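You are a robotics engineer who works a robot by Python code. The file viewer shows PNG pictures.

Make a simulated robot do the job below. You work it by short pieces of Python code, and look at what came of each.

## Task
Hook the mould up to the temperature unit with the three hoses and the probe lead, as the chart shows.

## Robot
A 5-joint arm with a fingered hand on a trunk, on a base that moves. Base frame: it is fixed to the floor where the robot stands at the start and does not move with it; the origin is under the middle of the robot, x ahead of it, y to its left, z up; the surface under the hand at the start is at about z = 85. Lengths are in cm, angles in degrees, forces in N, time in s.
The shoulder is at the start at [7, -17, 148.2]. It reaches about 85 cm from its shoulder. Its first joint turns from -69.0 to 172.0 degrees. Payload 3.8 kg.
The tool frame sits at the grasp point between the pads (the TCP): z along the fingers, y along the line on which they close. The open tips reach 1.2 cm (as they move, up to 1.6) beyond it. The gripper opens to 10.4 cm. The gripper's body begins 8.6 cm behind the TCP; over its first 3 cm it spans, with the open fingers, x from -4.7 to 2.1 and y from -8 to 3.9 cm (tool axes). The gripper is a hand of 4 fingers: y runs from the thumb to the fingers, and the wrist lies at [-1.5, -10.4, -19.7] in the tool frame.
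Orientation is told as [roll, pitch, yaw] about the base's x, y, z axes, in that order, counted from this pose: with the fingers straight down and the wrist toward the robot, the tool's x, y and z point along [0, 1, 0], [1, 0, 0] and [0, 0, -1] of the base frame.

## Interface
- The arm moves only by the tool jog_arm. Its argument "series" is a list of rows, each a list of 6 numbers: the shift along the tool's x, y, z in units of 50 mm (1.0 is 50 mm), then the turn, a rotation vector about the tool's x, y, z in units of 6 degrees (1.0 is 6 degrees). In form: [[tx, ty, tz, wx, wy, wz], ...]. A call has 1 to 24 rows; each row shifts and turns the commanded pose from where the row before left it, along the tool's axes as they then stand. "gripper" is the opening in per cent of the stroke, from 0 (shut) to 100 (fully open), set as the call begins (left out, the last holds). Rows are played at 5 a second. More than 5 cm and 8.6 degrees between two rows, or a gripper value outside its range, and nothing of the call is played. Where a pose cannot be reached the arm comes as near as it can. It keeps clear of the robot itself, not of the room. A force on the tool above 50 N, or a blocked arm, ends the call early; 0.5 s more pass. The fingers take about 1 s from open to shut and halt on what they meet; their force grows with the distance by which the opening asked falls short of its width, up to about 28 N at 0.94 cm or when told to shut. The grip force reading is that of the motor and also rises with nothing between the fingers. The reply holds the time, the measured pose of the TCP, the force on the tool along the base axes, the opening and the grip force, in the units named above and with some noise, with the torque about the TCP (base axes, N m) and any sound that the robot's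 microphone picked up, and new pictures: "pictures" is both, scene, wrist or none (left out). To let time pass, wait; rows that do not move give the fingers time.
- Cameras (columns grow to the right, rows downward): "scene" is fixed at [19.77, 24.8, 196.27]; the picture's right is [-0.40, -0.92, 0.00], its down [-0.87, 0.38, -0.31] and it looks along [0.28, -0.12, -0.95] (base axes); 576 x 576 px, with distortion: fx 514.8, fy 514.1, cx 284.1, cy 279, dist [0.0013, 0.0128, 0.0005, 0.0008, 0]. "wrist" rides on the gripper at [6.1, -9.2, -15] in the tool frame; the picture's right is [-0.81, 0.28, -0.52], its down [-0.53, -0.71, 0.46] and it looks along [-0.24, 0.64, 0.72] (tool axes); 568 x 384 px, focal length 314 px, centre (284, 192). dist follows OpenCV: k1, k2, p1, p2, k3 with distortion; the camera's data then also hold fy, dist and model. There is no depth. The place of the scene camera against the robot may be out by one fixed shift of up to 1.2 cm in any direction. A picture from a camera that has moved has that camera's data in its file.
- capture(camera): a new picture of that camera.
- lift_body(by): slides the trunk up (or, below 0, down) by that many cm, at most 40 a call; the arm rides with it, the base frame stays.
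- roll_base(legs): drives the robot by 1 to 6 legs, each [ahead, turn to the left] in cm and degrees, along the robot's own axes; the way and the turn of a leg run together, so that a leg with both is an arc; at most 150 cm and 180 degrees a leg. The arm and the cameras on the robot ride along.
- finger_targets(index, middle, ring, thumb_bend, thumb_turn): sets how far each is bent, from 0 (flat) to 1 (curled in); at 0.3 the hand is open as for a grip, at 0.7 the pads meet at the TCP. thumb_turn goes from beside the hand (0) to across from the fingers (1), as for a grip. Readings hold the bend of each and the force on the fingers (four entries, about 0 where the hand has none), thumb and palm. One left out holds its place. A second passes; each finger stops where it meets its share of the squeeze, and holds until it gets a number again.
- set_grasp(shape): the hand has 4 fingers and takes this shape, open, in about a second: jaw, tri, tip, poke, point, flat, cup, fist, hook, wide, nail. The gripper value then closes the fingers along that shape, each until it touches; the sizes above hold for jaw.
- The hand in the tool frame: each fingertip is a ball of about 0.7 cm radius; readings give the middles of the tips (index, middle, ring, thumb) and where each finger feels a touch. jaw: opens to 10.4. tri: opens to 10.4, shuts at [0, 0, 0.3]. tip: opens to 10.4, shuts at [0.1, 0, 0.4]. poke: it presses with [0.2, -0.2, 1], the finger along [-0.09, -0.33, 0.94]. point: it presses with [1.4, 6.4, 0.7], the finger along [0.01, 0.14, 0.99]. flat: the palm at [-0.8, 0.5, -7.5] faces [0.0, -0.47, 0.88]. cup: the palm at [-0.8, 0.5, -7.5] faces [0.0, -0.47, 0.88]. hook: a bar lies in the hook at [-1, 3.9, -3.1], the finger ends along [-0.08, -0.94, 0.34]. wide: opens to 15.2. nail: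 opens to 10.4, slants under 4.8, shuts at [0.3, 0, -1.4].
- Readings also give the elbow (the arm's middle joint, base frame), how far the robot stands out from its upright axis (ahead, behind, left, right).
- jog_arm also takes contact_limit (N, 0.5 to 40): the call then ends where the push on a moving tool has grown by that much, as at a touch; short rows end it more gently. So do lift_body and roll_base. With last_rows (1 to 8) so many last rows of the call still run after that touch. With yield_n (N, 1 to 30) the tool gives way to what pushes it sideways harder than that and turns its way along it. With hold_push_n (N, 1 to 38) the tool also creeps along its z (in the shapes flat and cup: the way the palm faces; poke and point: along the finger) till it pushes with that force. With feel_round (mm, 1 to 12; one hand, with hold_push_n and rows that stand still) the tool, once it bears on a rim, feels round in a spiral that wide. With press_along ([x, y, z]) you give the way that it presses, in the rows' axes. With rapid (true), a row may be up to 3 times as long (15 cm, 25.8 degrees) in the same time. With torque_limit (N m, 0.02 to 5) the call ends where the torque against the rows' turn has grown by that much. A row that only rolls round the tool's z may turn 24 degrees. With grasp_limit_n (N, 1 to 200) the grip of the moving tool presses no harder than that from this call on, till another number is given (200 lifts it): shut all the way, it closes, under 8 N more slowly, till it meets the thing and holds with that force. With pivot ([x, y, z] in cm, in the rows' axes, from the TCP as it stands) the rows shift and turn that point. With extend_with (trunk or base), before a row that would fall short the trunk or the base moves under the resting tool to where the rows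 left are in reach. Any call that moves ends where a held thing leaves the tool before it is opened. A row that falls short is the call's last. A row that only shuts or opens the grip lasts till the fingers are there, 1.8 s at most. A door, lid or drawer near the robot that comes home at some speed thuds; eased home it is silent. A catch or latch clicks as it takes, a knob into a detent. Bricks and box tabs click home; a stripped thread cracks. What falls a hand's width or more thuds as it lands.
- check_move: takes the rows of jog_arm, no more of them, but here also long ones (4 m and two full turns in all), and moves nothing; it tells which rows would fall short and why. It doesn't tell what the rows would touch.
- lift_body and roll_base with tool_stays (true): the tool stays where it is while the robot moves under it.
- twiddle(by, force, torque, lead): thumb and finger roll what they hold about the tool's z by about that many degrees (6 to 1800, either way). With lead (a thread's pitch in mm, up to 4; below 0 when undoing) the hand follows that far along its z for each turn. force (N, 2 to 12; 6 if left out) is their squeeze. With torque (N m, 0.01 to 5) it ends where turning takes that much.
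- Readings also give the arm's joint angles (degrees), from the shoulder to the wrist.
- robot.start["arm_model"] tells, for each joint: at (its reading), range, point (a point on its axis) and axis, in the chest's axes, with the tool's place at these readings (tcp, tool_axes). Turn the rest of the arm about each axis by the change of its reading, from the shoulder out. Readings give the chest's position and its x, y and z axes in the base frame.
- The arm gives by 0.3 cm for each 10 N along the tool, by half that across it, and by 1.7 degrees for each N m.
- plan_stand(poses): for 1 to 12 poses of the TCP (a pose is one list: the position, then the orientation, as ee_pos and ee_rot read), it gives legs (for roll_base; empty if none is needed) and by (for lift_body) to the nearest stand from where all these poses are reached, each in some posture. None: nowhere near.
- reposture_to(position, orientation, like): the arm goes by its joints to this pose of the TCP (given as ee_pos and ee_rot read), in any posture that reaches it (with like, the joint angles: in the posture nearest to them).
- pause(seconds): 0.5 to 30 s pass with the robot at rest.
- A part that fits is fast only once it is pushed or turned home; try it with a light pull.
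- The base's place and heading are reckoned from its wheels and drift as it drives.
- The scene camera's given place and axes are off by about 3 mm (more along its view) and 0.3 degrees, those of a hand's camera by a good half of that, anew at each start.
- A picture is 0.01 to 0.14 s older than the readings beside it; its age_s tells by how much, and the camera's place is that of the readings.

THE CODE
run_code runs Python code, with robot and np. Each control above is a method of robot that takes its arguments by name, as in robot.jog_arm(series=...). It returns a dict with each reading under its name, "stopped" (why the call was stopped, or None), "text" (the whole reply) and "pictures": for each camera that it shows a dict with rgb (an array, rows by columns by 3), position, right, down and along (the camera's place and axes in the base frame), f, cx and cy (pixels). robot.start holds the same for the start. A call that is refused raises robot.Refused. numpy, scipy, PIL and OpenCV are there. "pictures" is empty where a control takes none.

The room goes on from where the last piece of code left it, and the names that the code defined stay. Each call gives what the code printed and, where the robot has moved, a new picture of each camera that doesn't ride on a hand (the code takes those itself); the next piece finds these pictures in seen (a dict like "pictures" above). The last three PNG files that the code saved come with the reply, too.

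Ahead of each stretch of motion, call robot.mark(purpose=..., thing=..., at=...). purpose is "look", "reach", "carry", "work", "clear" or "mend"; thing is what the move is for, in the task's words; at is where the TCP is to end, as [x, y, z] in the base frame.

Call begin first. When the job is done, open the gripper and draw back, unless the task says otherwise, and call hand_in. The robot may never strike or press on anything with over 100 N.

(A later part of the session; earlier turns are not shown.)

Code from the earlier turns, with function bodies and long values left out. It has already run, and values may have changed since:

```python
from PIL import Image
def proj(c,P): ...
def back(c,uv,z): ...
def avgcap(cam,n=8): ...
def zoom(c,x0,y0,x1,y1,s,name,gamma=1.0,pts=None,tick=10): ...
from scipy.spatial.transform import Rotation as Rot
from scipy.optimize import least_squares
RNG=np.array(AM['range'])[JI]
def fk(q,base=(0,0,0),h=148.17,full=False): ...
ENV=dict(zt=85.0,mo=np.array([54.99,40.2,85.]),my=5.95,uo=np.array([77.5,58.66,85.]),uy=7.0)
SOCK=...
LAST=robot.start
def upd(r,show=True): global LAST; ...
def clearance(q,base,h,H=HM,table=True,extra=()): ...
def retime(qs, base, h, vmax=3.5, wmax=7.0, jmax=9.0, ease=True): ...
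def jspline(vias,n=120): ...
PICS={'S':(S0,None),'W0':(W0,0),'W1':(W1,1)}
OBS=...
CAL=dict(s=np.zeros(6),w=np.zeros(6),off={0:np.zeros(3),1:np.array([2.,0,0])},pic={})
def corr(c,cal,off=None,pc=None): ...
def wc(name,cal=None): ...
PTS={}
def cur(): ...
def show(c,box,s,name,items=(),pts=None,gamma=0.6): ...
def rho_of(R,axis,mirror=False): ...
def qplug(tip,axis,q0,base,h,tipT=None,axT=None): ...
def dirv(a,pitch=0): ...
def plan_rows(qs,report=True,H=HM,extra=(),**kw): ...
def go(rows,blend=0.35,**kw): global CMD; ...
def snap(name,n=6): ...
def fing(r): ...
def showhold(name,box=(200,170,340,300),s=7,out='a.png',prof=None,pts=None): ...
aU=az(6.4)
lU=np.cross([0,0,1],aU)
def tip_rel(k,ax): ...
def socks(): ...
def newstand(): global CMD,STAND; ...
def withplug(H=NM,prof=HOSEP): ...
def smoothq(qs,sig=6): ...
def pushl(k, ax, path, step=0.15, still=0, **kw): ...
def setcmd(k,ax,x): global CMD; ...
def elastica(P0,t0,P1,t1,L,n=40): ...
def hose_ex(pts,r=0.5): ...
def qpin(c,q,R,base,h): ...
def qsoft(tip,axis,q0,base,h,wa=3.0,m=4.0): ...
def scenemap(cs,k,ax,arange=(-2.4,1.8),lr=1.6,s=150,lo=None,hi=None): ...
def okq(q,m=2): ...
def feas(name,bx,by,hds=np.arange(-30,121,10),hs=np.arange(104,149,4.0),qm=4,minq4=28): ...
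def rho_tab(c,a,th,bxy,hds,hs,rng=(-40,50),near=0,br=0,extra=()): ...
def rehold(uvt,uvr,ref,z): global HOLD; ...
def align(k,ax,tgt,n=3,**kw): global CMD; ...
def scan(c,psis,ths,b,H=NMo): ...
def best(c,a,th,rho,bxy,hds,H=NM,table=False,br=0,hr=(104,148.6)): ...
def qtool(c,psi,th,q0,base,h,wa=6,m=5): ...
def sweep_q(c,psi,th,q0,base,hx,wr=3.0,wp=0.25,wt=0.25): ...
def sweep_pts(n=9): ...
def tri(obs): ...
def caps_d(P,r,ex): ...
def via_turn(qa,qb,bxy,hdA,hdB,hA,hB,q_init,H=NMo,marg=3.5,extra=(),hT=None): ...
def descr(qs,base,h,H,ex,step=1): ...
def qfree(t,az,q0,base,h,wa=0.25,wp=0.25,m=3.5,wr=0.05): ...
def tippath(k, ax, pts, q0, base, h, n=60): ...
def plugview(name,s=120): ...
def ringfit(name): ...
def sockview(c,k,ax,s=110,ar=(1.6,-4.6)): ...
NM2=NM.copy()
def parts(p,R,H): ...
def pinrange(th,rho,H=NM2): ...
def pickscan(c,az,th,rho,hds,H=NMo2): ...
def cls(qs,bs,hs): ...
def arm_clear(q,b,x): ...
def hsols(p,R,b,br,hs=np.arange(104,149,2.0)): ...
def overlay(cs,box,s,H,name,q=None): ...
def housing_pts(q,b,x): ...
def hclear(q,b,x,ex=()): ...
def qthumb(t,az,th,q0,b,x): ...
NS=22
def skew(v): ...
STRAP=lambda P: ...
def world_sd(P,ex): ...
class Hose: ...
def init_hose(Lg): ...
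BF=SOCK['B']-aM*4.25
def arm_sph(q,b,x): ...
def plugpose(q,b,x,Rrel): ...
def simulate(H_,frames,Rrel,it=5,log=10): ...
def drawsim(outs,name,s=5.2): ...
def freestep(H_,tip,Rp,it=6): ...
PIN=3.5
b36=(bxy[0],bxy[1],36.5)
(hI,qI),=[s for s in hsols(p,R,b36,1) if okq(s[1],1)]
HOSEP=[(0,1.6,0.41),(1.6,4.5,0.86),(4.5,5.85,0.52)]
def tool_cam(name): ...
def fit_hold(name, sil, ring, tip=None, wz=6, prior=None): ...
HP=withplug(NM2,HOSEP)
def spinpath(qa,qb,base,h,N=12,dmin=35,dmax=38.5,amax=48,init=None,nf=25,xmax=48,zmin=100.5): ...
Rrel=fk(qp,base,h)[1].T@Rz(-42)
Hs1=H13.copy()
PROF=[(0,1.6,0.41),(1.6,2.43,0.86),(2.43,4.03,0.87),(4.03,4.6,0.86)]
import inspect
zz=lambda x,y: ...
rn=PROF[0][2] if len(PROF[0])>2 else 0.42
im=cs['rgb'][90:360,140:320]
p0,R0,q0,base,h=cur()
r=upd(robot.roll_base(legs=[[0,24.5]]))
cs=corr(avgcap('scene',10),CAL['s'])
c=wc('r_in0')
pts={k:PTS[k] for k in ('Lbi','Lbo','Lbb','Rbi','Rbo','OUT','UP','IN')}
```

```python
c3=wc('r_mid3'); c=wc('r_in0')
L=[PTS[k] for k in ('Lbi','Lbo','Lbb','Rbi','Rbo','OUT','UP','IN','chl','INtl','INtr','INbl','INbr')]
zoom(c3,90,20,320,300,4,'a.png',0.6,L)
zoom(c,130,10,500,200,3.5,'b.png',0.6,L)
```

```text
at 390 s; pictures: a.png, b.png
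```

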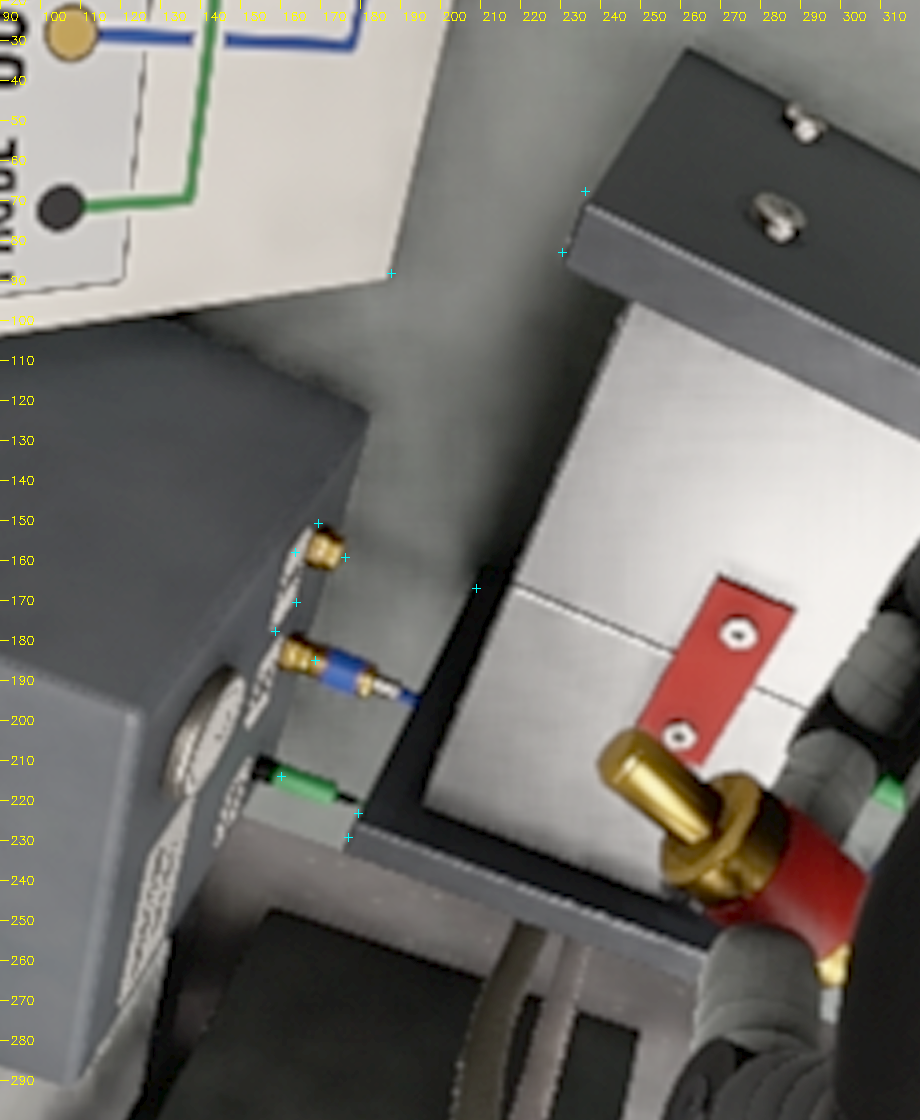

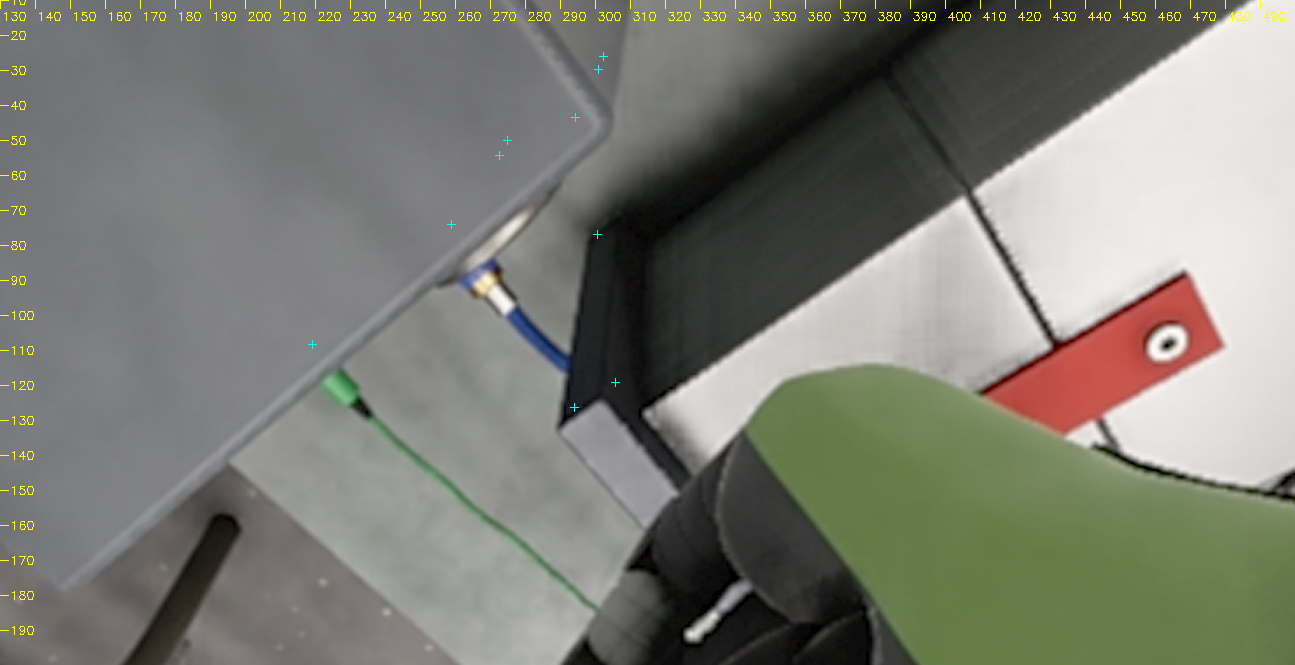

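```python
O3=dict(Rbo=(237,71.75),Rbi=(231.75,86.25),Lbi=(179.5,225.5),Lbo=(176.25,232.5),chl=(187.5,90),IN=(175.5,158.3),UP=(159.5,213.8),OUT=(169.5,185),pt=(218.25,166.75),bl=(196.25,221.5),b1=(270.25,164.25),b2=(288.75,172.5),bo=(274.75,178.5),ur=(123.75,198),ul=(108.75,290))
O0=dict(Lbi=(302.6,124.6),Lbo=(290,132.9),bl=(313.1,127.4),pt=(407.1,65.1),b1=(468.9,88),b2=(479.7,108.9),bo=(463.4,108),ur=(302.9,45.7),ul=(148.6,177.7))
new=['pt','bl','b1','b2','bo','ur','ul']
s3,s0=PICS['r_mid3'][1],PICS['r_in0'][1]; o3,o0=CAL['off'][s3].copy(),CAL['off'][s0].copy()
X0=np.array([tri([wc('r_mid3'),wc('r_in0')],[O3[n],O0[n]])[0] if False else back(wc('r_mid3'),O3[n],101.3 if n not in('ur','ul') else 107) for n in new]); print(X0)
def res(x):
    P=dict(PTS); P.update({n:x[8+3*i:11+3*i] for i,n in enumerate(new)}); out=[(x[:3]-o3)/np.array([.5,.5,.5]),(x[3:6]-o0)/np.array([2,2,1.]),x[6:8]/0.3,[(P['pt'][2]-101.33)/0.15,(P['bl'][2]-101.33)/0.15,(P['b1'][2]-P['b2'][2])/0.05,(P['ur'][2]-P['ul'][2])/0.1]]
    for nm,O,o,dz in (('r_mid3',O3,x[:3],x[6]),('r_in0',O0,x[3:6],x[7])):
        c=corr(PICS[nm][0],CAL['w'],o,None); c['position']=c['position']+[0,0,dz]; out.append((proj(c,[P[n] for n in O])-np.array(list(O.values()))).ravel())
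    return np.concatenate(out)
s=least_squares(res,np.r_[o3,o0,0,0,X0.ravel()]); print(s.x[:3]-o3,s.x[3:6]-o0,s.x[6:8]); print(s.x[8:].reshape(-1,3)); print(s.fun.round(1))
```

```text
[[[ 70.5   27.52 101.3 ]]

 [[ 69.1   39.29 101.3 ]]

 [[ 64.83  23.04 101.3 ]]

 [[ 62.09  22.74 101.3 ]]

 [[ 63.14  24.71 101.3 ]]

 [[ 79.08  34.79 107.  ]]

 [[ 76.16  58.03 107.  ]]]
[ 0.14 -0.28  0.32] [ 0.24 -0.61 -0.17] [-0.15 -0.19]
[[ 70.73  27.03 101.38]
 [ 69.41  38.87 101.28]
 [ 65.23  22.47 101.67]
 [ 62.41  22.12 101.67]
 [ 63.7   23.64 102.29]
 [ 79.11  34.21 107.16]
 [ 76.25  57.32 107.14]]
[ 0.3 -0.6  0.6  0.1 -0.3 -0.2 -0.5 -0.6  0.4 -0.3 -0.1  0.2  0.4 -0.6 -0.3  0.2 -0.  -0.4  0.5 -1.4  0.7 -0.2  0.7  2.5  0.3  1.3 -1.   1.4  0.1 -0.6 -0.9
 -0.7 -0.5 -0.2  0.4  0.  -0.2 -0.3  0.4 -0.1 -0.7 -0.1 -0.5 -0.3  0.3 -1.6  0.4  0.8 -0.2  0.2  0.3  0.4 -0.3 -0.3  0.   0.3 -0.2 -0.2  0.3  0.4]
at 390 s; pictures: none, as the robot has not moved
```

```python
CAL['off'][s0]=s.x[3:6].copy()
for i,n in enumerate(new): PTS['m_'+n]=s.x[8+3*i:11+3*i].copy()
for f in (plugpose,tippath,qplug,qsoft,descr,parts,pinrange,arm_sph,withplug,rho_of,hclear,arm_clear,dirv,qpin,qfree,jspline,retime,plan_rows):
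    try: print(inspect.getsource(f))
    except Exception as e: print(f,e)
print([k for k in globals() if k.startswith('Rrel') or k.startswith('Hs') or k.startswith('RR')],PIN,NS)
print([m for m in dir(Hs1) if not m.startswith('__')])
```

```text
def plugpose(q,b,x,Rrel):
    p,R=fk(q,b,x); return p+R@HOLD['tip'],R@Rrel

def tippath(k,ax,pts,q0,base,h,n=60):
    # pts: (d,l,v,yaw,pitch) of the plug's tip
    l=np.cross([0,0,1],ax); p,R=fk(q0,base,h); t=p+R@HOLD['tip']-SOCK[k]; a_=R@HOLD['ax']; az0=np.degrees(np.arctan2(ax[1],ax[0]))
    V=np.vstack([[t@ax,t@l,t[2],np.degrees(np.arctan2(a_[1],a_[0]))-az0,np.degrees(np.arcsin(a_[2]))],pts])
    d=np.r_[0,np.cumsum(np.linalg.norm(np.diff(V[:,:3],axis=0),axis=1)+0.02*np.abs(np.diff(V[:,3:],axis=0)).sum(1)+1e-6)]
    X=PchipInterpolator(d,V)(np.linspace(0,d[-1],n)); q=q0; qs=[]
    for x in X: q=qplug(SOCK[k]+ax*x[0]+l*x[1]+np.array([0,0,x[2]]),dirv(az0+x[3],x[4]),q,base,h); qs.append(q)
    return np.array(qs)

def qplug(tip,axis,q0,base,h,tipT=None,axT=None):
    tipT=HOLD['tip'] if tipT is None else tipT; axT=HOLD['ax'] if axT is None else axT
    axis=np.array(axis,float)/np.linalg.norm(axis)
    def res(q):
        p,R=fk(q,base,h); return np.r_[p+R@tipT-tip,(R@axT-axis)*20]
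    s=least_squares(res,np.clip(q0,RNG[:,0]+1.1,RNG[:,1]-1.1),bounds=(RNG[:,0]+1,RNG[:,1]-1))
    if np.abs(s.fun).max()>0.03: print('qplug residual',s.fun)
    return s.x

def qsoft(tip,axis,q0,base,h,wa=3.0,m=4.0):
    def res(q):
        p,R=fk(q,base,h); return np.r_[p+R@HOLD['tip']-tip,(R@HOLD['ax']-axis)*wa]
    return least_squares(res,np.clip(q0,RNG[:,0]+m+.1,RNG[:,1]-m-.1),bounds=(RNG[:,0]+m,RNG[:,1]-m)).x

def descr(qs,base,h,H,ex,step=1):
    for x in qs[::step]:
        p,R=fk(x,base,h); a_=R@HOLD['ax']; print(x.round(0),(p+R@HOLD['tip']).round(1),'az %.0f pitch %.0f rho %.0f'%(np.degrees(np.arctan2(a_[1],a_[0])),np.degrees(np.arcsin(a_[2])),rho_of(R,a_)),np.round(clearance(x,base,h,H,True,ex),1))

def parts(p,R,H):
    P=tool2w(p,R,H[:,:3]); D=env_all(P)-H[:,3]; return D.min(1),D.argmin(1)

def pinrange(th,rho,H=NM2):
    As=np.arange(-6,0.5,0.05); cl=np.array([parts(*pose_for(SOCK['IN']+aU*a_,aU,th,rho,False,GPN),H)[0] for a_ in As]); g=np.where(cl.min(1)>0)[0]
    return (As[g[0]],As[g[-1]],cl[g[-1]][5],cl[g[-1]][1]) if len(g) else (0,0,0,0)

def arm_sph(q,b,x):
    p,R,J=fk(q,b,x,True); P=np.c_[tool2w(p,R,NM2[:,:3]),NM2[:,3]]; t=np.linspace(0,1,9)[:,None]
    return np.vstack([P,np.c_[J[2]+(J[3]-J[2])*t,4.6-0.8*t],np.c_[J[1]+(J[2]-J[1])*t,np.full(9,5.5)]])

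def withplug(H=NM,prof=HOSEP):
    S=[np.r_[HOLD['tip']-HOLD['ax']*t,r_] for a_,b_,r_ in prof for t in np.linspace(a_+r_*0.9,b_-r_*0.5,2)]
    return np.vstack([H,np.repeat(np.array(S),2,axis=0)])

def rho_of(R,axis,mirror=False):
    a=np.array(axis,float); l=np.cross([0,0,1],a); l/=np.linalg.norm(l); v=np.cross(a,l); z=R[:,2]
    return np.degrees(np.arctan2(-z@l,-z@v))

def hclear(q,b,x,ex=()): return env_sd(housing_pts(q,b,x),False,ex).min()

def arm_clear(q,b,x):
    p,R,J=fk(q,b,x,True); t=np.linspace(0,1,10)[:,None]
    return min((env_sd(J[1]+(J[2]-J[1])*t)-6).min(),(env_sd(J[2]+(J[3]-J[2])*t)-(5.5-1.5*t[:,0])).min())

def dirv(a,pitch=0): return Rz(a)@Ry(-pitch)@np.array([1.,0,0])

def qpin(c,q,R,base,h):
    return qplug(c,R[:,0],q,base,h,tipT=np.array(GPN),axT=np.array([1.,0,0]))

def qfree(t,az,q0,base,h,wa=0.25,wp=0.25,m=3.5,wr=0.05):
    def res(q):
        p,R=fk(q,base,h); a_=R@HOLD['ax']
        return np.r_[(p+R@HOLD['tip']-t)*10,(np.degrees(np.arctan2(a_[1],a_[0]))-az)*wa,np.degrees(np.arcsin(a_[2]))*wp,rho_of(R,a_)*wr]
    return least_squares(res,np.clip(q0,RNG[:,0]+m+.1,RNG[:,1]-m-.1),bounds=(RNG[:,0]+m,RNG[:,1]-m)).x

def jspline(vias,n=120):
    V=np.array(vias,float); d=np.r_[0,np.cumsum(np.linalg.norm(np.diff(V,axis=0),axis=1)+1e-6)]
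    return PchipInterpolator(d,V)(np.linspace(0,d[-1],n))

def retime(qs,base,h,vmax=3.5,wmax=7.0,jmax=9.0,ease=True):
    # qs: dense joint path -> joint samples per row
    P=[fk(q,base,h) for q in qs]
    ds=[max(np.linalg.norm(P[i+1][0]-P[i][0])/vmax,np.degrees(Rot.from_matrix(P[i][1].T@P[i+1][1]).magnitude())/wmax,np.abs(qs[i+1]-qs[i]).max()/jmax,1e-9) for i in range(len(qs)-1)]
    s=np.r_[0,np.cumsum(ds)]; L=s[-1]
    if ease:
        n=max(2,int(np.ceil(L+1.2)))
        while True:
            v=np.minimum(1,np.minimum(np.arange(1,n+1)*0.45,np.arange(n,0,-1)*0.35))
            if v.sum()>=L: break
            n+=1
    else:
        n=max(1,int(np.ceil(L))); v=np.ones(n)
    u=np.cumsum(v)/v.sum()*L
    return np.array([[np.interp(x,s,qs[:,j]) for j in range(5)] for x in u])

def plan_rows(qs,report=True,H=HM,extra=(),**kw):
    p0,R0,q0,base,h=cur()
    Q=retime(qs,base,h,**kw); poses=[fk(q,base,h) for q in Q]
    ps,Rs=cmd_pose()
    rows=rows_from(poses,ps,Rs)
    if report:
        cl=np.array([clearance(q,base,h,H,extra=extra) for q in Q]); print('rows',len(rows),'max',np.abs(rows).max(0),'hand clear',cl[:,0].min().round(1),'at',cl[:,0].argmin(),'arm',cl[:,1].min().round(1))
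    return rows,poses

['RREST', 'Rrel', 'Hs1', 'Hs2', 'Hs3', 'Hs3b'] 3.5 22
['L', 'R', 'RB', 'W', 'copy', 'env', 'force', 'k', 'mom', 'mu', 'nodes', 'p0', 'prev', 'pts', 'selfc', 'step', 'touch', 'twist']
at 390 s; pictures: none, as the robot has not moved
```

```python
p0,R0,q0,base,h=cur(); print(p0,q0,base,h)
cs=corr(avgcap('scene',10),CAL['s'])
N=Hs1.nodes(); print(N.round(1)); print(Rrel,Hs1.twist)
zoom(cs,30,90,290,380,4,'a.png',0.6,list(N))
showhold('r_in0',(220,180,340,290),6,'b.png',PROF)
```

```text
[ 73.18  38.68 123.96] [ -52.   121.7   76.5   61.  -118.6] (np.float64(12.128009333172514), np.float64(40.52081823267452), np.float64(36.4353688999483)) 148.31
[[ 49.9  28.   89.5]
 [ 48.3  27.3  91.2]
 [ 47.7  27.   93.6]
 [ 48.4  26.7  95.9]
 [ 49.9  26.7  97.8]
 [ 51.5  27.   99.7]
 [ 53.   27.3 101.6]
 [ 54.7  27.6 103.4]
 [ 56.7  28.6 104.3]
 [ 58.8  29.7 105. ]
 [ 60.3  31.6 104.8]
 [ 60.   34.  104.4]
 [ 58.1  34.9 105.7]
 [ 58.3  34.2 108. ]
 [ 59.1  33.9 110.3]
 [ 60.2  33.9 112.5]
 [ 61.6  34.3 114.5]
 [ 63.   35.  116.4]
 [ 64.4  35.8 118.2]
 [ 65.9  36.4 120.1]
 [ 67.4  36.9 122. ]
 [ 69.3  37.3 123.6]
 [ 71.5  37.6 124.6]
 [ 77.3  38.5 124.7]]
[[ 0.97 -0.   -0.24]
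 [-0.   -1.    0.01]
 [-0.24 -0.01 -0.97]] 451.16925513257377
at 390 s; pictures: a.png, b.png
```

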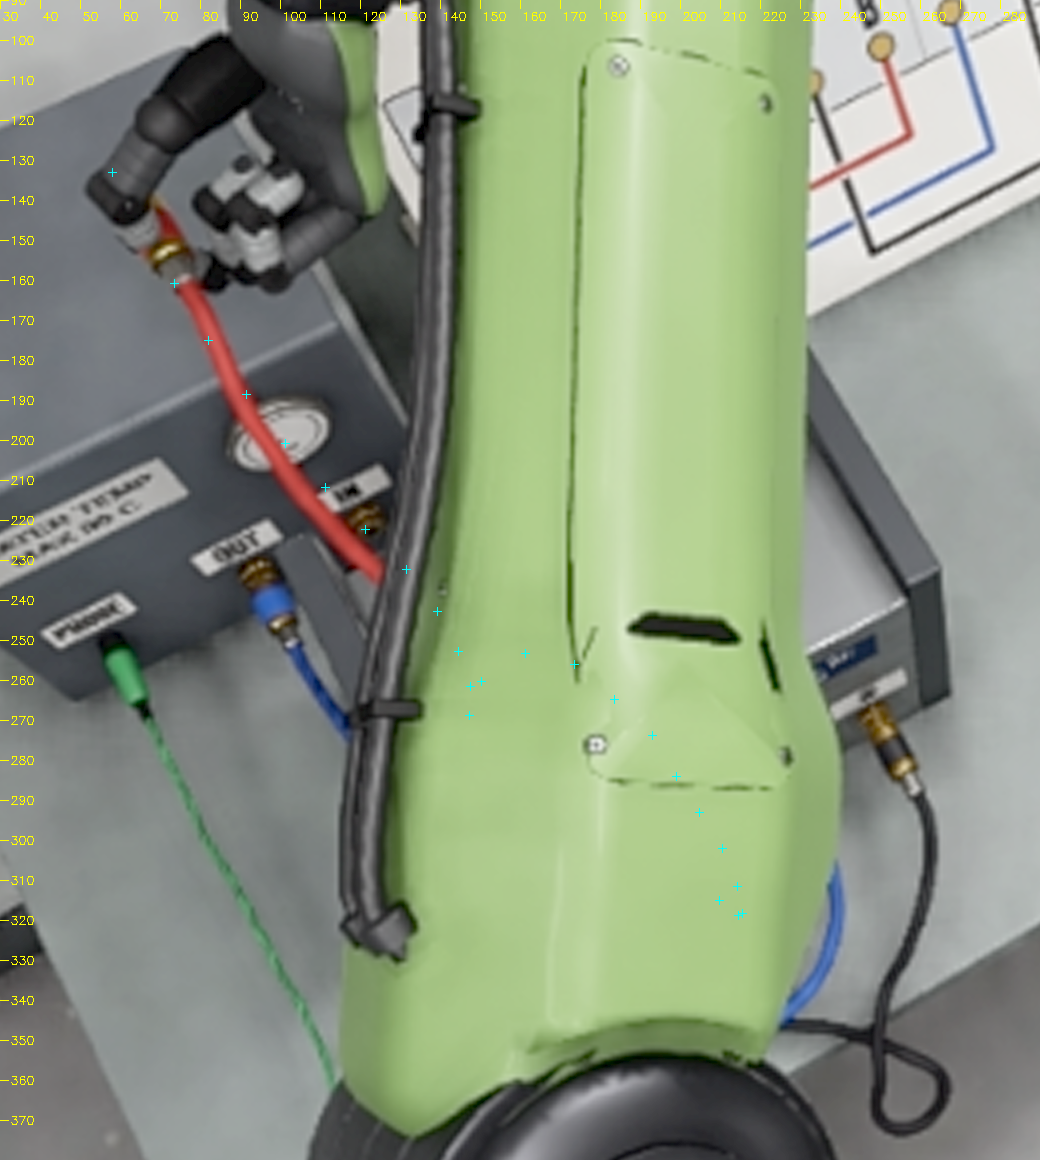

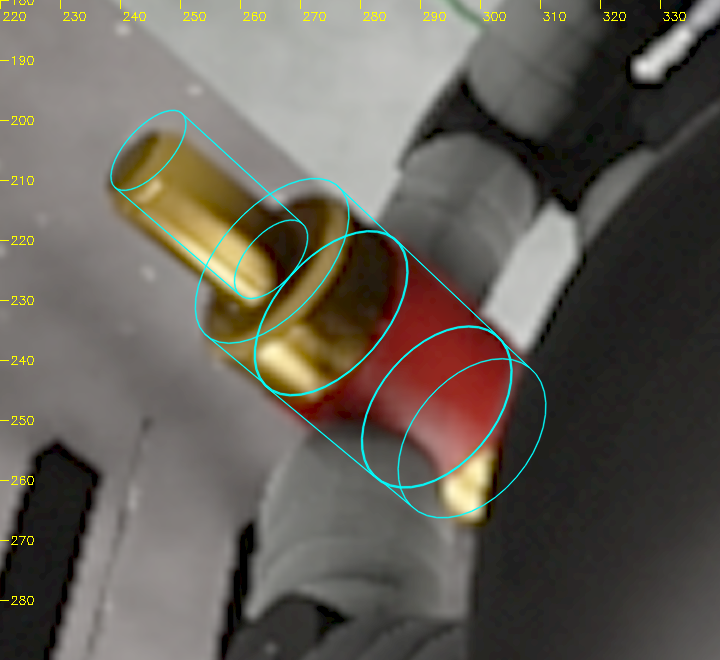

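```python
sil=[(*zz(110,195),rn),(*zz(222,292),rn),(*zz(190,140),rn),(*zz(268,205),rn),(*zz(210,352),0.87),(*zz(300,428),0.87),(*zz(358,207),0.87),(*zz(470,303),0.87)]
ring=[(*zz(300,402),2.43,0.87),(*zz(360,372),2.43,0.87),(*zz(403,305),2.43,0.87),(*zz(445,480),4.03,0.87),(*zz(490,449),4.03,0.87)]
H3=fit_hold('r_in0',sil,ring,zz(152,170),wz=10); print(H3); HOLD=H3
HP=withplug(NM2,HOSEP)
p0,R0,q0,base,h=cur()
np.set_printoptions(linewidth=200,suppress=True,precision=2)
for pitch in (0,5,10):
  for hh in (109,111,113,115,117,119,121,124):
    q=qplug(SOCK['IN']-aU*0.3,dirv(6.4,pitch),qI,base,hh); p,R=fk(q,base,hh)
    print(pitch,hh,q.round(0),'rho %.0f'%rho_of(R,R@HOLD['ax']),'parts',parts(p,R,NM2)[0],'arm %.1f hous %.1f'%(arm_clear(q,base,hh),hclear(q,base,hh)))
```

```text
theta -20.1 yaw -6.0 station 3.60 dy 0.03 dn 0.11 res [-0.04  0.01 -0.03 -0.02  0.01  0.06  0.01  0.03 -0.04 -0.03 -0.03 -0.02  0.04  0.01 -0.07  0.05]
{'tip': array([ 3.68, -0.38, -2.74]), 'ax': array([ 0.93, -0.1 , -0.34])}
0 109 [ -46.  122.   74.   74. -114.] rho -83 parts [ 1.17  5.87 -0.03  0.95  3.83  1.97  1.56] arm 2.7 hous 2.2
0 111 [ -49.  123.   74.   72. -115.] rho -80 parts [ 1.12  6.32 -0.03  0.95  3.68  2.28  1.71] arm 3.5 hous 3.0
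0 113 [ -52.  124.   74.   70. -115.] rho -78 parts [ 1.07  6.9  -0.03  0.95  3.52  2.64  1.87] arm 4.4 hous 3.8
0 115 [ -55.  126.   74.   68. -115.] rho -75 parts [ 1.01  7.58 -0.03  0.95  3.28  3.07  2.05] arm 5.2 hous 3.4
0 117 [ -58.  127.   74.   65. -115.] rho -72 parts [ 0.96  8.38 -0.03  0.95  3.01  3.55  2.26] arm 4.8 hous 2.8
0 119 [ -61.  129.   74.   63. -114.] rho -68 parts [ 0.91  9.26 -0.03  0.65  2.75  4.09  2.47] arm 3.9 hous 2.2
0 121 [ -64.  131.   73.   61. -113.] rho -65 parts [ 0.87 10.22 -0.03 -0.06  2.48  4.67  2.71] arm 3.0 hous 1.7
qplug residual [-0.55 -0.    0.74  0.04 -0.47  0.59]
0 124 [ -65.  131.   76.   54. -113.] rho -63 parts [ 0.27 10.51 -0.65 -0.36  2.18  6.03  3.51] arm 2.8 hous 1.6
5 109 [ -45.  119.   77.   70. -119.] rho -86 parts [1.15 4.59 0.21 1.21 4.33 2.66 1.15] arm 1.5 hous 0.9
5 111 [ -47.  120.   77.   68. -119.] rho -84 parts [1.09 4.95 0.19 1.21 4.17 2.96 1.29] arm 2.4 hous 1.9
5 113 [ -50.  121.   77.   65. -120.] rho -81 parts [1.03 5.44 0.18 1.22 4.   3.3  1.45] arm 3.3 hous 3.0
5 115 [ -53.  123.   77.   63. -119.] rho -78 parts [0.97 6.08 0.16 1.24 3.78 3.71 1.63] arm 4.0 hous 3.0
5 117 [ -56.  124.   77.   60. -119.] rho -75 parts [0.91 6.86 0.14 1.22 3.51 4.16 1.83] arm 4.6 hous 2.9
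5 119 [ -58.  126.   77.   57. -118.] rho -71 parts [0.83 7.75 0.12 1.22 3.24 4.68 2.05] arm 4.8 hous 2.9
5 121 [ -61.  128.   77.   54. -117.] rho -68 parts [0.74 8.75 0.1  0.53 2.96 5.24 2.29] arm 3.8 hous 2.4
qplug residual [-0.16 -0.    0.22 -0.   -0.14  0.16]
5 124 [ -65.  131.   78.   50. -115.] rho -63 parts [ 0.48 10.04 -0.11 -0.41  2.57  6.3   2.81] arm 2.8 hous 1.8
10 109 [ -43.  116.   79.   67. -124.] rho -89 parts [1.15 3.56 0.52 1.2  4.79 3.39 0.82] arm 0.4 hous 0.0
10 111 [ -46.  117.   79.   64. -124.] rho -87 parts [1.09 3.85 0.49 1.29 4.63 3.71 0.95] arm 1.4 hous 1.2
10 113 [ -49.  119.   79.   61. -124.] rho -84 parts [1.02 4.24 0.46 1.38 4.46 4.06 1.11] arm 2.1 hous 1.8
10 115 [ -51.  120.   80.   58. -124.] rho -81 parts [0.95 4.82 0.43 1.44 4.24 4.47 1.28] arm 2.8 hous 2.2
10 117 [ -54.  122.   80.   55. -123.] rho -77 parts [0.82 5.56 0.39 1.45 3.97 4.93 1.48] arm 3.5 hous 2.1
10 119 [ -57.  124.   80.   52. -122.] rho -74 parts [0.67 6.46 0.34 1.47 3.69 5.43 1.7 ] arm 4.1 hous 2.0
10 121 [ -60.  126.   81.   49. -121.] rho -70 parts [0.54 7.49 0.3  0.99 3.42 5.99 1.94] arm 4.6 hous 1.9
10 124 [ -64.  129.   80.   44. -119.] rho -64 parts [ 0.4   9.21  0.23 -0.21  3.02  6.53  2.33] arm 3.3 hous 2.0
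at 390 s; pictures: none, as the robot has not moved
```

```python
print(RNG)
def mkRrel():
    a0=Rrel[:,0]; a1=HOLD['ax']; w=np.cross(a0,a1); return Rot.from_rotvec(w/np.linalg.norm(w)*np.arcsin(np.linalg.norm(w))).as_matrix()@Rrel
Rr2=mkRrel()
def tipq(x,hh,q=qI,yaw=0,pitch=0): return qplug(SOCK['IN']+aU*x[0]+lU*x[1]+[0,0,x[2]],dirv(6.4+yaw,pitch),q,base,hh)
print('now tip rel',tip_rel('IN',aU))
for x,yaw,pitch in (((0.4,-2.5,0),0,0),((0.6,-3.5,0),0,0),((0.4,-2.5,0),0,-8),((0.4,-2.5,0),0,5),((0.4,-2.5,0),8,0),((0.4,-2.5,0),-8,0)):
    q=tipq(x,115,yaw=yaw,pitch=pitch); print(x,yaw,pitch,q.round(0))
    M=np.array([np.r_[parts(*fk(q,base,hh),withplug(NM2,HOSEP))[0],arm_clear(q,base,hh),hclear(q,base,hh)] for hh in np.arange(114,148,1.0)]); print('    min',M.min(0),'at h',114+M.argmin(0))
```

```text
[[ -66.  170.]
 [ -23.  147.]
 [   2.  144.]
 [-115.  115.]
 [-172.  172.]]
now tip rel [ 0.8  -0.7  33.58]
(0.4, -2.5, 0) 0 0 [ -56.  124.   69.   72. -117.]
    min [3.41 6.06 0.7  0.76 0.69 1.39 1.01 4.12 3.96] at h [114 114 114 114 123 114 114 114 114]
(0.6, -3.5, 0) 0 0 [ -57.  123.   67.   74. -118.]
    min [4.39 5.63 0.91 0.56 1.69 1.22 1.   3.51 3.89] at h [114 114 114 114 123 114 114 114 114]
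(0.4, -2.5, 0) 0 -8 [ -61.  129.   63.   81. -111.]
    min [ 3.4   8.79  0.58  0.49  0.69 -0.    1.82  4.45  4.65] at h [114 114 114 114 123 114 114 114 114]
(0.4, -2.5, 0) 0 5 [ -54.  121.   72.   67. -122.]
    min [3.43 4.55 0.89 0.76 0.69 2.33 0.6  2.77 2.88] at h [114 114 114 114 123 114 114 114 114]
(0.4, -2.5, 0) 8 0 [ -61.  128.   63.   78. -123.]
    min [3.71 8.12 1.35 0.76 0.74 0.85 1.12 4.48 5.07] at h [114 114 114 114 123 114 114 114 114]
(0.4, -2.5, 0) -8 0 [ -52.  119.   75.   65. -112.]
    min [2.79 3.83 0.19 0.76 0.64 2.33 0.84 2.4  2.66] at h [114 114 114 114 123 114 114 114 114]
at 390 s; pictures: none, as the robot has not moved
```

```python
import time
HOLD_keep=HOLD
def interp_frames(f0,f1,n): return [(f0[0]+(f1[0]-f0[0])*t,tuple(np.array(f0[1])+(np.array(f1[1])-np.array(f0[1]))*t),f0[2]+(f1[2]-f0[2])*t) for t in np.linspace(0,1,n+1)[1:]]
t0=time.time()
Hn=Hs1.copy(); o=simulate(Hn,interp_frames((qI,b36,148.5),(q0,base,h),6),Rr2,log=5)
qD=tipq((0.4,-2.5,0),115,yaw=3,pitch=0); qE=tipq((-0.15,0,0),115); qF=tipq((0.6,0,0),115)
fr=interp_frames((q0,base,h),(qD,base,h),6)+interp_frames((qD,base,h),(qD,base,114.5),70)+interp_frames((qD,base,114.5),(qE,base,115),14)+interp_frames((qE,base,115),(qF,base,115),6)
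HA=Hn.copy(); oA=simulate(HA,fr,Rr2,log=5); print(time.time()-t0)
drawsim([oA[i] for i in (5,25,45,55,65,75,89,95)],'a.png',s=4.6)
```

```text
0 [ -52.  122.   76.   61. -119.] hd36 h148 F 0.81 N M(tool) mNm [-31.   7. -28.] hand 3.2 self 0 twist 446
5 [ -52.  122.   76.   61. -119.] hd36 h148 F 0.82 N M(tool) mNm [-31.   9. -28.] hand 3.2 self 0 twist 439
0 [ -53.  122.   75.   63. -119.] hd36 h148 F 0.81 N M(tool) mNm [-30.  11. -28.] hand 3.3 self 0 twist 436
5 [ -58.  125.   67.   74. -119.] hd36 h148 F 0.82 N M(tool) mNm [-29.  18. -30.] hand 3.4 self 0 twist 426
10 [ -58.  125.   67.   74. -119.] hd36 h146 F 0.73 N M(tool) mNm [-28.  15. -27.] hand 3.4 self 0 twist 386
15 [ -58.  125.   67.   74. -119.] hd36 h143 F 0.59 N M(tool) mNm [-23.  11. -23.] hand 3.3 self 2 twist 280
20 [ -58.  125.   67.   74. -119.] hd36 h141 F 0.37 N M(tool) mNm [-20.   2. -13.] hand 3.2 self 2 twist 273
25 [ -58.  125.   67.   74. -119.] hd36 h139 F 0.22 N M(tool) mNm [-18.  -5.  -6.] hand 3.1 self 3 twist 267
30 [ -58.  125.   67.   74. -119.] hd36 h136 F 0.27 N M(tool) mNm [-18. -11.  -5.] hand 2.9 self 2 twist 262
35 [ -58.  125.   67.   74. -119.] hd36 h134 F 0.27 N M(tool) mNm [-17. -17.  -4.] hand 2.7 self 3 twist 252
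40 [ -58.  125.   67.   74. -119.] hd36 h131 F 0.30 N M(tool) mNm [-17. -20.  -8.] hand 2.6 self 3 twist 234
45 [ -58.  125.   67.   74. -119.] hd36 h129 F 0.26 N M(tool) mNm [-14. -16.  -6.] hand 2.8 self 2 twist 229
50 [ -58.  125.   67.   74. -119.] hd36 h127 F 0.20 N M(tool) mNm [-12. -16.  -1.] hand 2.8 self 4 twist 227
55 [ -58.  125.   67.   74. -119.] hd36 h124 F 1.78 N M(tool) mNm [  4. -40.  52.] hand 2.9 self 2 twist 235
60 [ -58.  125.   67.   74. -119.] hd36 h122 F 5.25 N M(tool) mNm [ 30. -78. 135.] hand 3.3 self 2 twist 241
65 [ -58.  125.   67.   74. -119.] hd36 h119 F 4.64 N M(tool) mNm [ 36. -82. 149.] hand 2.8 self 2 twist 249
70 [ -58.  125.   67.   74. -119.] hd36 h117 F 4.88 N M(tool) mNm [ 39. -86. 157.] hand 2.6 self 3 twist 258
75 [ -58.  125.   67.   74. -119.] hd36 h114 F 5.46 N M(tool) mNm [ 43. -90. 169.] hand 2.5 self 1 twist 267
80 [ -57.  126.   69.   72. -118.] hd36 h115 F 3.34 N M(tool) mNm [ 25. -84. 119.] hand 2.6 self 1 twist 269
85 [ -56.  126.   72.   70. -116.] hd36 h115 F 3.47 N M(tool) mNm [ 21. -99. 113.] hand 2.3 self 1 twist 268
90 [ -55.  126.   74.   68. -115.] hd36 h115 F 3.83 N M(tool) mNm [  18. -115.  112.] hand 2.0 self 1 twist 267
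95 [ -56.  128.   72.   69. -114.] hd36 h115 F 2.73 N M(tool) mNm [ 12. -94.  89.] hand 2.1 self 2 twist 268
11.085414409637451
at 390 s; pictures: a.png
```

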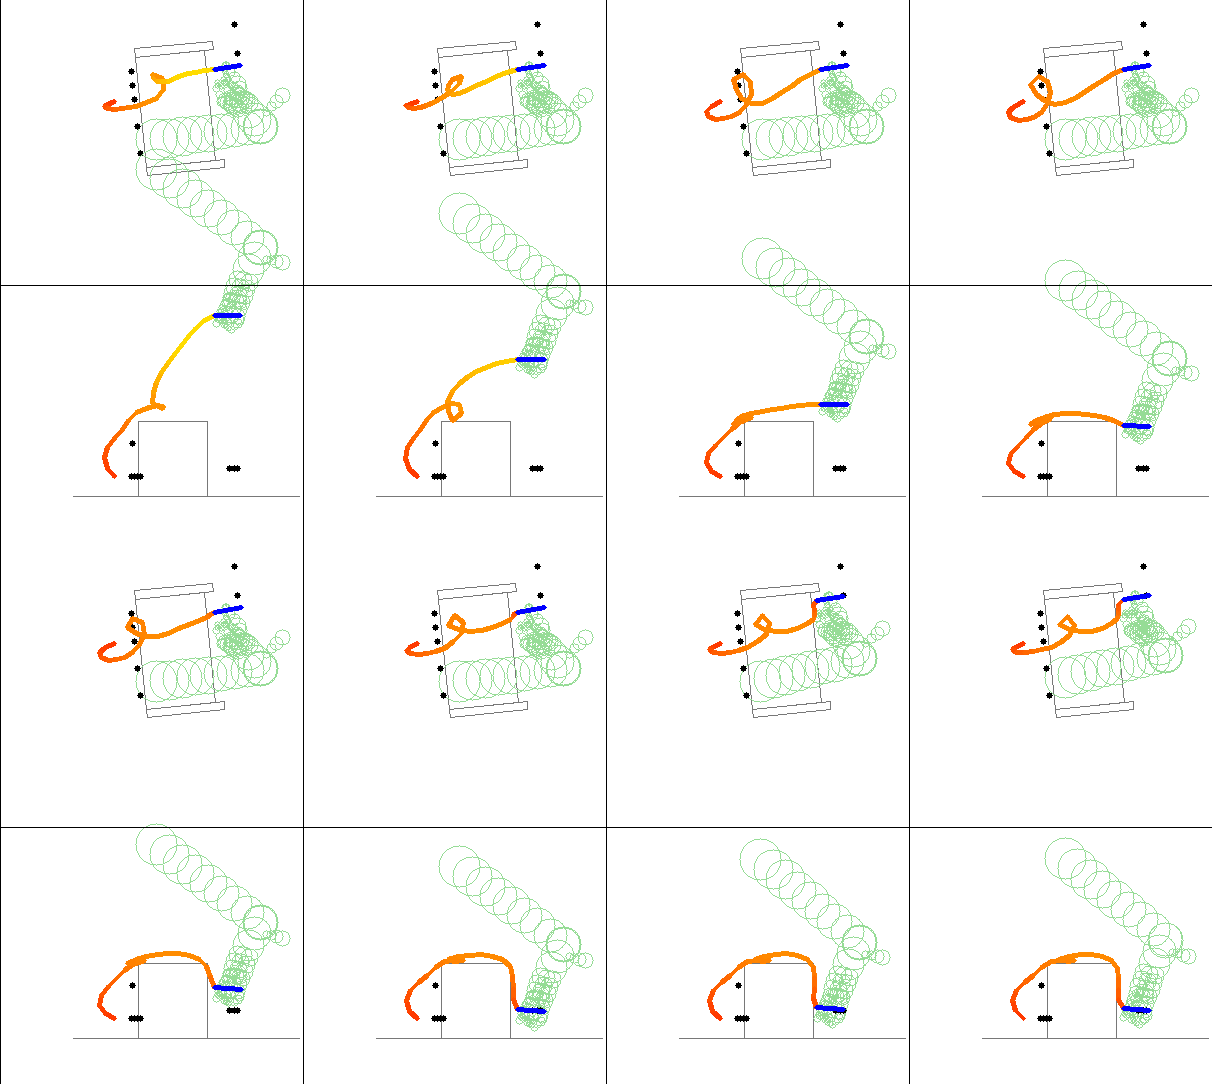

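```python
CMD=None
rows,poses=plan_rows(jspline([q0,qD],30),H=HP,vmax=1.5,wmax=4)
t=robot.check_move(series=rows)['text']; print(t)
if t.startswith('every row'):
    r=go(rows); print(tip_rel('IN',aU))
    r=upd(robot.lift_body(by=-19)); CMD=None; fing(r); print(tip_rel('IN',aU))
    c=snap('r_in1')
    zoom(c,0,0,568,384,2,'b.png',0.6,[PTS[k] for k in PTS if k.startswith(('m_','IN','OUT','UP','Lb'))],tick=20)
    showhold('r_in1',(220,180,340,290),6,'a.png',PROF)
```

```text
rows 4 max [0.1  0.04 0.14 0.12 0.44 0.37] hand clear 13.3 at 0 arm 27.2
every row is in reach
fingertips at the last pose, as now bent (base frame): [[72.5, 34.8, 123.3], [73.6, 31.0, 126.0], [72.5, 29.8, 126.6], [72.5, 35.6, 125.8]]
t 391.7 stop None pos [71.59, 36.32, 124.19] rot [-38.3, 71.2, -100.9] F [-0.4, 0.2, -1.2] gap 1.16 gf 28.4
   q [-58.2, 125.5, 66.6, 74.5, -119.2] base [10.85, 41.19, 35.7] chest [10.73, 41.34, 148.27]
   | touch: [[0.2, 0.85, -1.25], -, -, [0.27, -0.89, -1.48]]
   | joints allow a turn about the tool's z of: [0.0, 0.0]
   meas-cmd [0.12 0.08 0.06] [-0.1   0.41  0.21]
[ 0.52 -2.47 33.37]
t 394.4 stop None pos [71.59, 36.36, 105.31] rot [-38.1, 71.2, -100.5] F [-0.1, -0.1, 0.0] gap 1.2 gf 12.4
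   q [-58.2, 125.6, 66.7, 74.3, -119.2] base [10.85, 41.19, 35.8] chest [10.82, 41.3, 129.34]
   | touch: [[0.31, 0.83, -1.36], -, -, [0.4, -1.04, -1.41]]
  ff [11.9, 0.1, 0.0, 0.1, 11.5, 0.1] tips [0.32, 1.21, -1.46] [0.43, -1.55, -1.47] touch [[0.31, 0.83, -1.36], None, None, [0.4, -1.04, -1.41]] bend [0.74, 1.0, 1.0, 0.5, 1.0]
[ 0.52 -2.41 14.5 ]
at 394 s; pictures: scene, b.png, a.png
```

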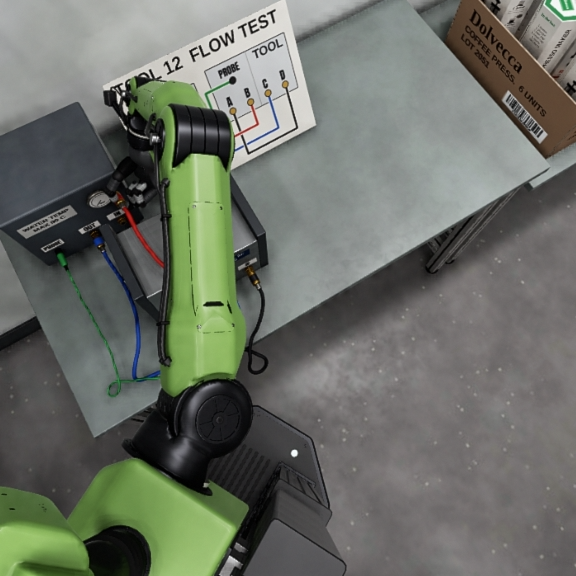

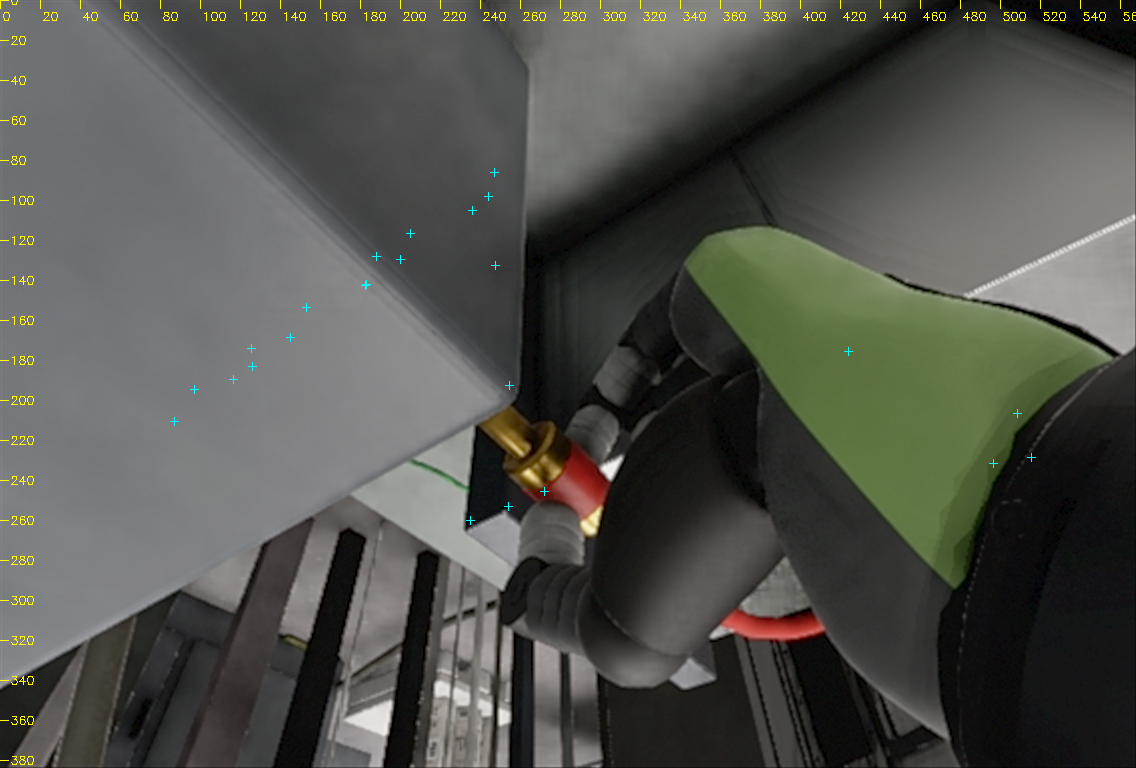

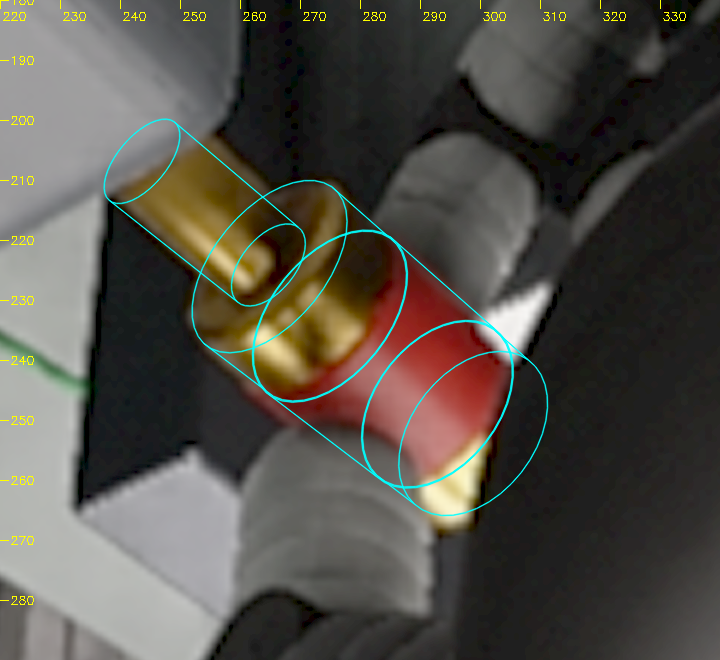

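```python
IN=SOCK['IN']; VU=np.array([0,0,1.]); relU=lambda P:(np.atleast_2d(P)-IN)@np.c_[aU,lU,VU]; wU=lambda x:IN+np.atleast_2d(x)@np.c_[aU,lU,VU].T
for nm in PICS:
    try:
        c=wc(nm); H_,W_=c['rgb'].shape[:2]; u=proj(c,[IN,wU([1.2,-4.2,0])[0]]); d=(IN-c['position'])@c['along']
        if d>0 and (u>5).all() and (u[:,0]<W_-5).all() and (u[:,1]<H_-5).all(): print(nm,PICS[nm][1],relU(c['position'])[0].round(1),'depth %.0f'%d,u.round(0).ravel(), nm in OBS)
    except Exception as e: pass
print(relU([PTS[k] for k in ('Lbi','Lbo','Lbb','m_ur','m_ul','m_pt','m_bl','OUT','UP','INtl','INtr','INbl','INbr')]))
print(CAL['w'],CAL['s'],CAL['pic'].keys())
```

```text
S None [-58.5  -7.5 104.3] depth 114 [123. 223. 138. 210.] True
W1 1 [-16.   21.9  26.9] depth 35 [169. 125. 172.  97.] True
W2 1 [-5.6 18.  13.2] depth 18 [59. 63. 58. 21.] True
W5 1 [-6.3 18.7 13.5] depth 18 [51. 57. 50. 16.] True
f4 3 [-28.   28.6  18.9] depth 42 [225. 118. 243. 114.] True
f5 3 [-2.2 24.5  9.5] depth 25 [178. 255. 177. 235.] True
f6 3 [-1.  23.1  3.2] depth 23 [224. 190. 217. 179.] False
f7 3 [ 0.4 23.1  3.7] depth 23 [243. 195. 233. 182.] False
f8 3 [ 1.5 23.   4.1] depth 23 [257. 196. 245. 181.] False
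f9 3 [ 1.9 22.9  4.3] depth 23 [265. 197. 252. 182.] False
f10 3 [ 1.4 23.   3.9] depth 23 [257. 198. 246. 184.] False
k4 4 [-28.1  25.9  16.6] depth 38 [356.  64. 378.  63.] True
k5 4 [-28.5  25.2  11.5] depth 34 [379.  21. 402.  23.] False
h2 7 [-23.8 -28.1  26.8] depth 34 [35. 77. 79. 88.] True
h9 8 [-8.7 27.1 15.7] depth 32 [242. 123. 249. 105.] True
h10 8 [-2.  26.8 12.5] depth 29 [278. 110. 276.  90.] False
h11 8 [-0.7 26.8 12.5] depth 29 [291. 115. 288.  94.] False
h12 8 [-0.3 26.6 12.7] depth 29 [296. 116. 293.  94.] False
h13 8 [ 0.6 26.7 12.7] depth 29 [303. 117. 299.  95.] False
h14 8 [ 0.3 26.8 12.7] depth 29 [300. 118. 296.  96.] False
r0 8 [-12.9  24.5  27.7] depth 35 [288. 343. 306. 323.] False
r_mid2 11 [-44.4 -46.6  20.6] depth 53 [500. 323. 477. 332.] False
r_mid3 11 [ -8.1 -36.9  45. ] depth 55 [176. 159. 175. 138.] False
r_in0 12 [ 6.6 -9.5 45. ] depth 42 [291.  48. 311.  18.] False
r_in1 12 [ 8.4 -9.8 25.6] depth 27 [236. 105. 266.  65.] False
[[ -5.31   1.58  11.96]
 [ -5.23   3.24  11.86]
 [ -5.4    3.51  -6.08]
 [  1.92  -4.3   16.03]
 [  1.65  18.99  16.  ]
 [ -7.22 -10.5   10.25]
 [ -7.21   1.41  10.15]
 [ -0.04   6.5   -0.04]
 [ -0.07  14.91   0.01]
 [  1.23   2.25   3.63]
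 [  1.25  -2.25   3.67]
 [  1.17   2.23   1.42]
 [  1.17  -2.28   1.38]]
[ 0.09  0.07 -0.17 -0.09 -0.17  0.08] [ 0.59  0.4   0.72 -0.09 -0.1   0.27] dict_keys(['W0', 'W1', 'W2', 'W5', 'W14', 'W36', 'W21', 'W22'])
at 394 s; pictures: none, as the robot has not moved
```

```python
for nm,fn in (('h9','a.png'),('W1','b.png'),('f4','c.png')):
    zoom(wc(nm),0,0,568,384,2,fn,0.55,[PTS[k] for k in ('IN','OUT','Lbi','Lbo','Lbb','m_ur','m_ul')],tick=20)
```

```text
at 394 s; pictures: a.png, b.png, c.png
```

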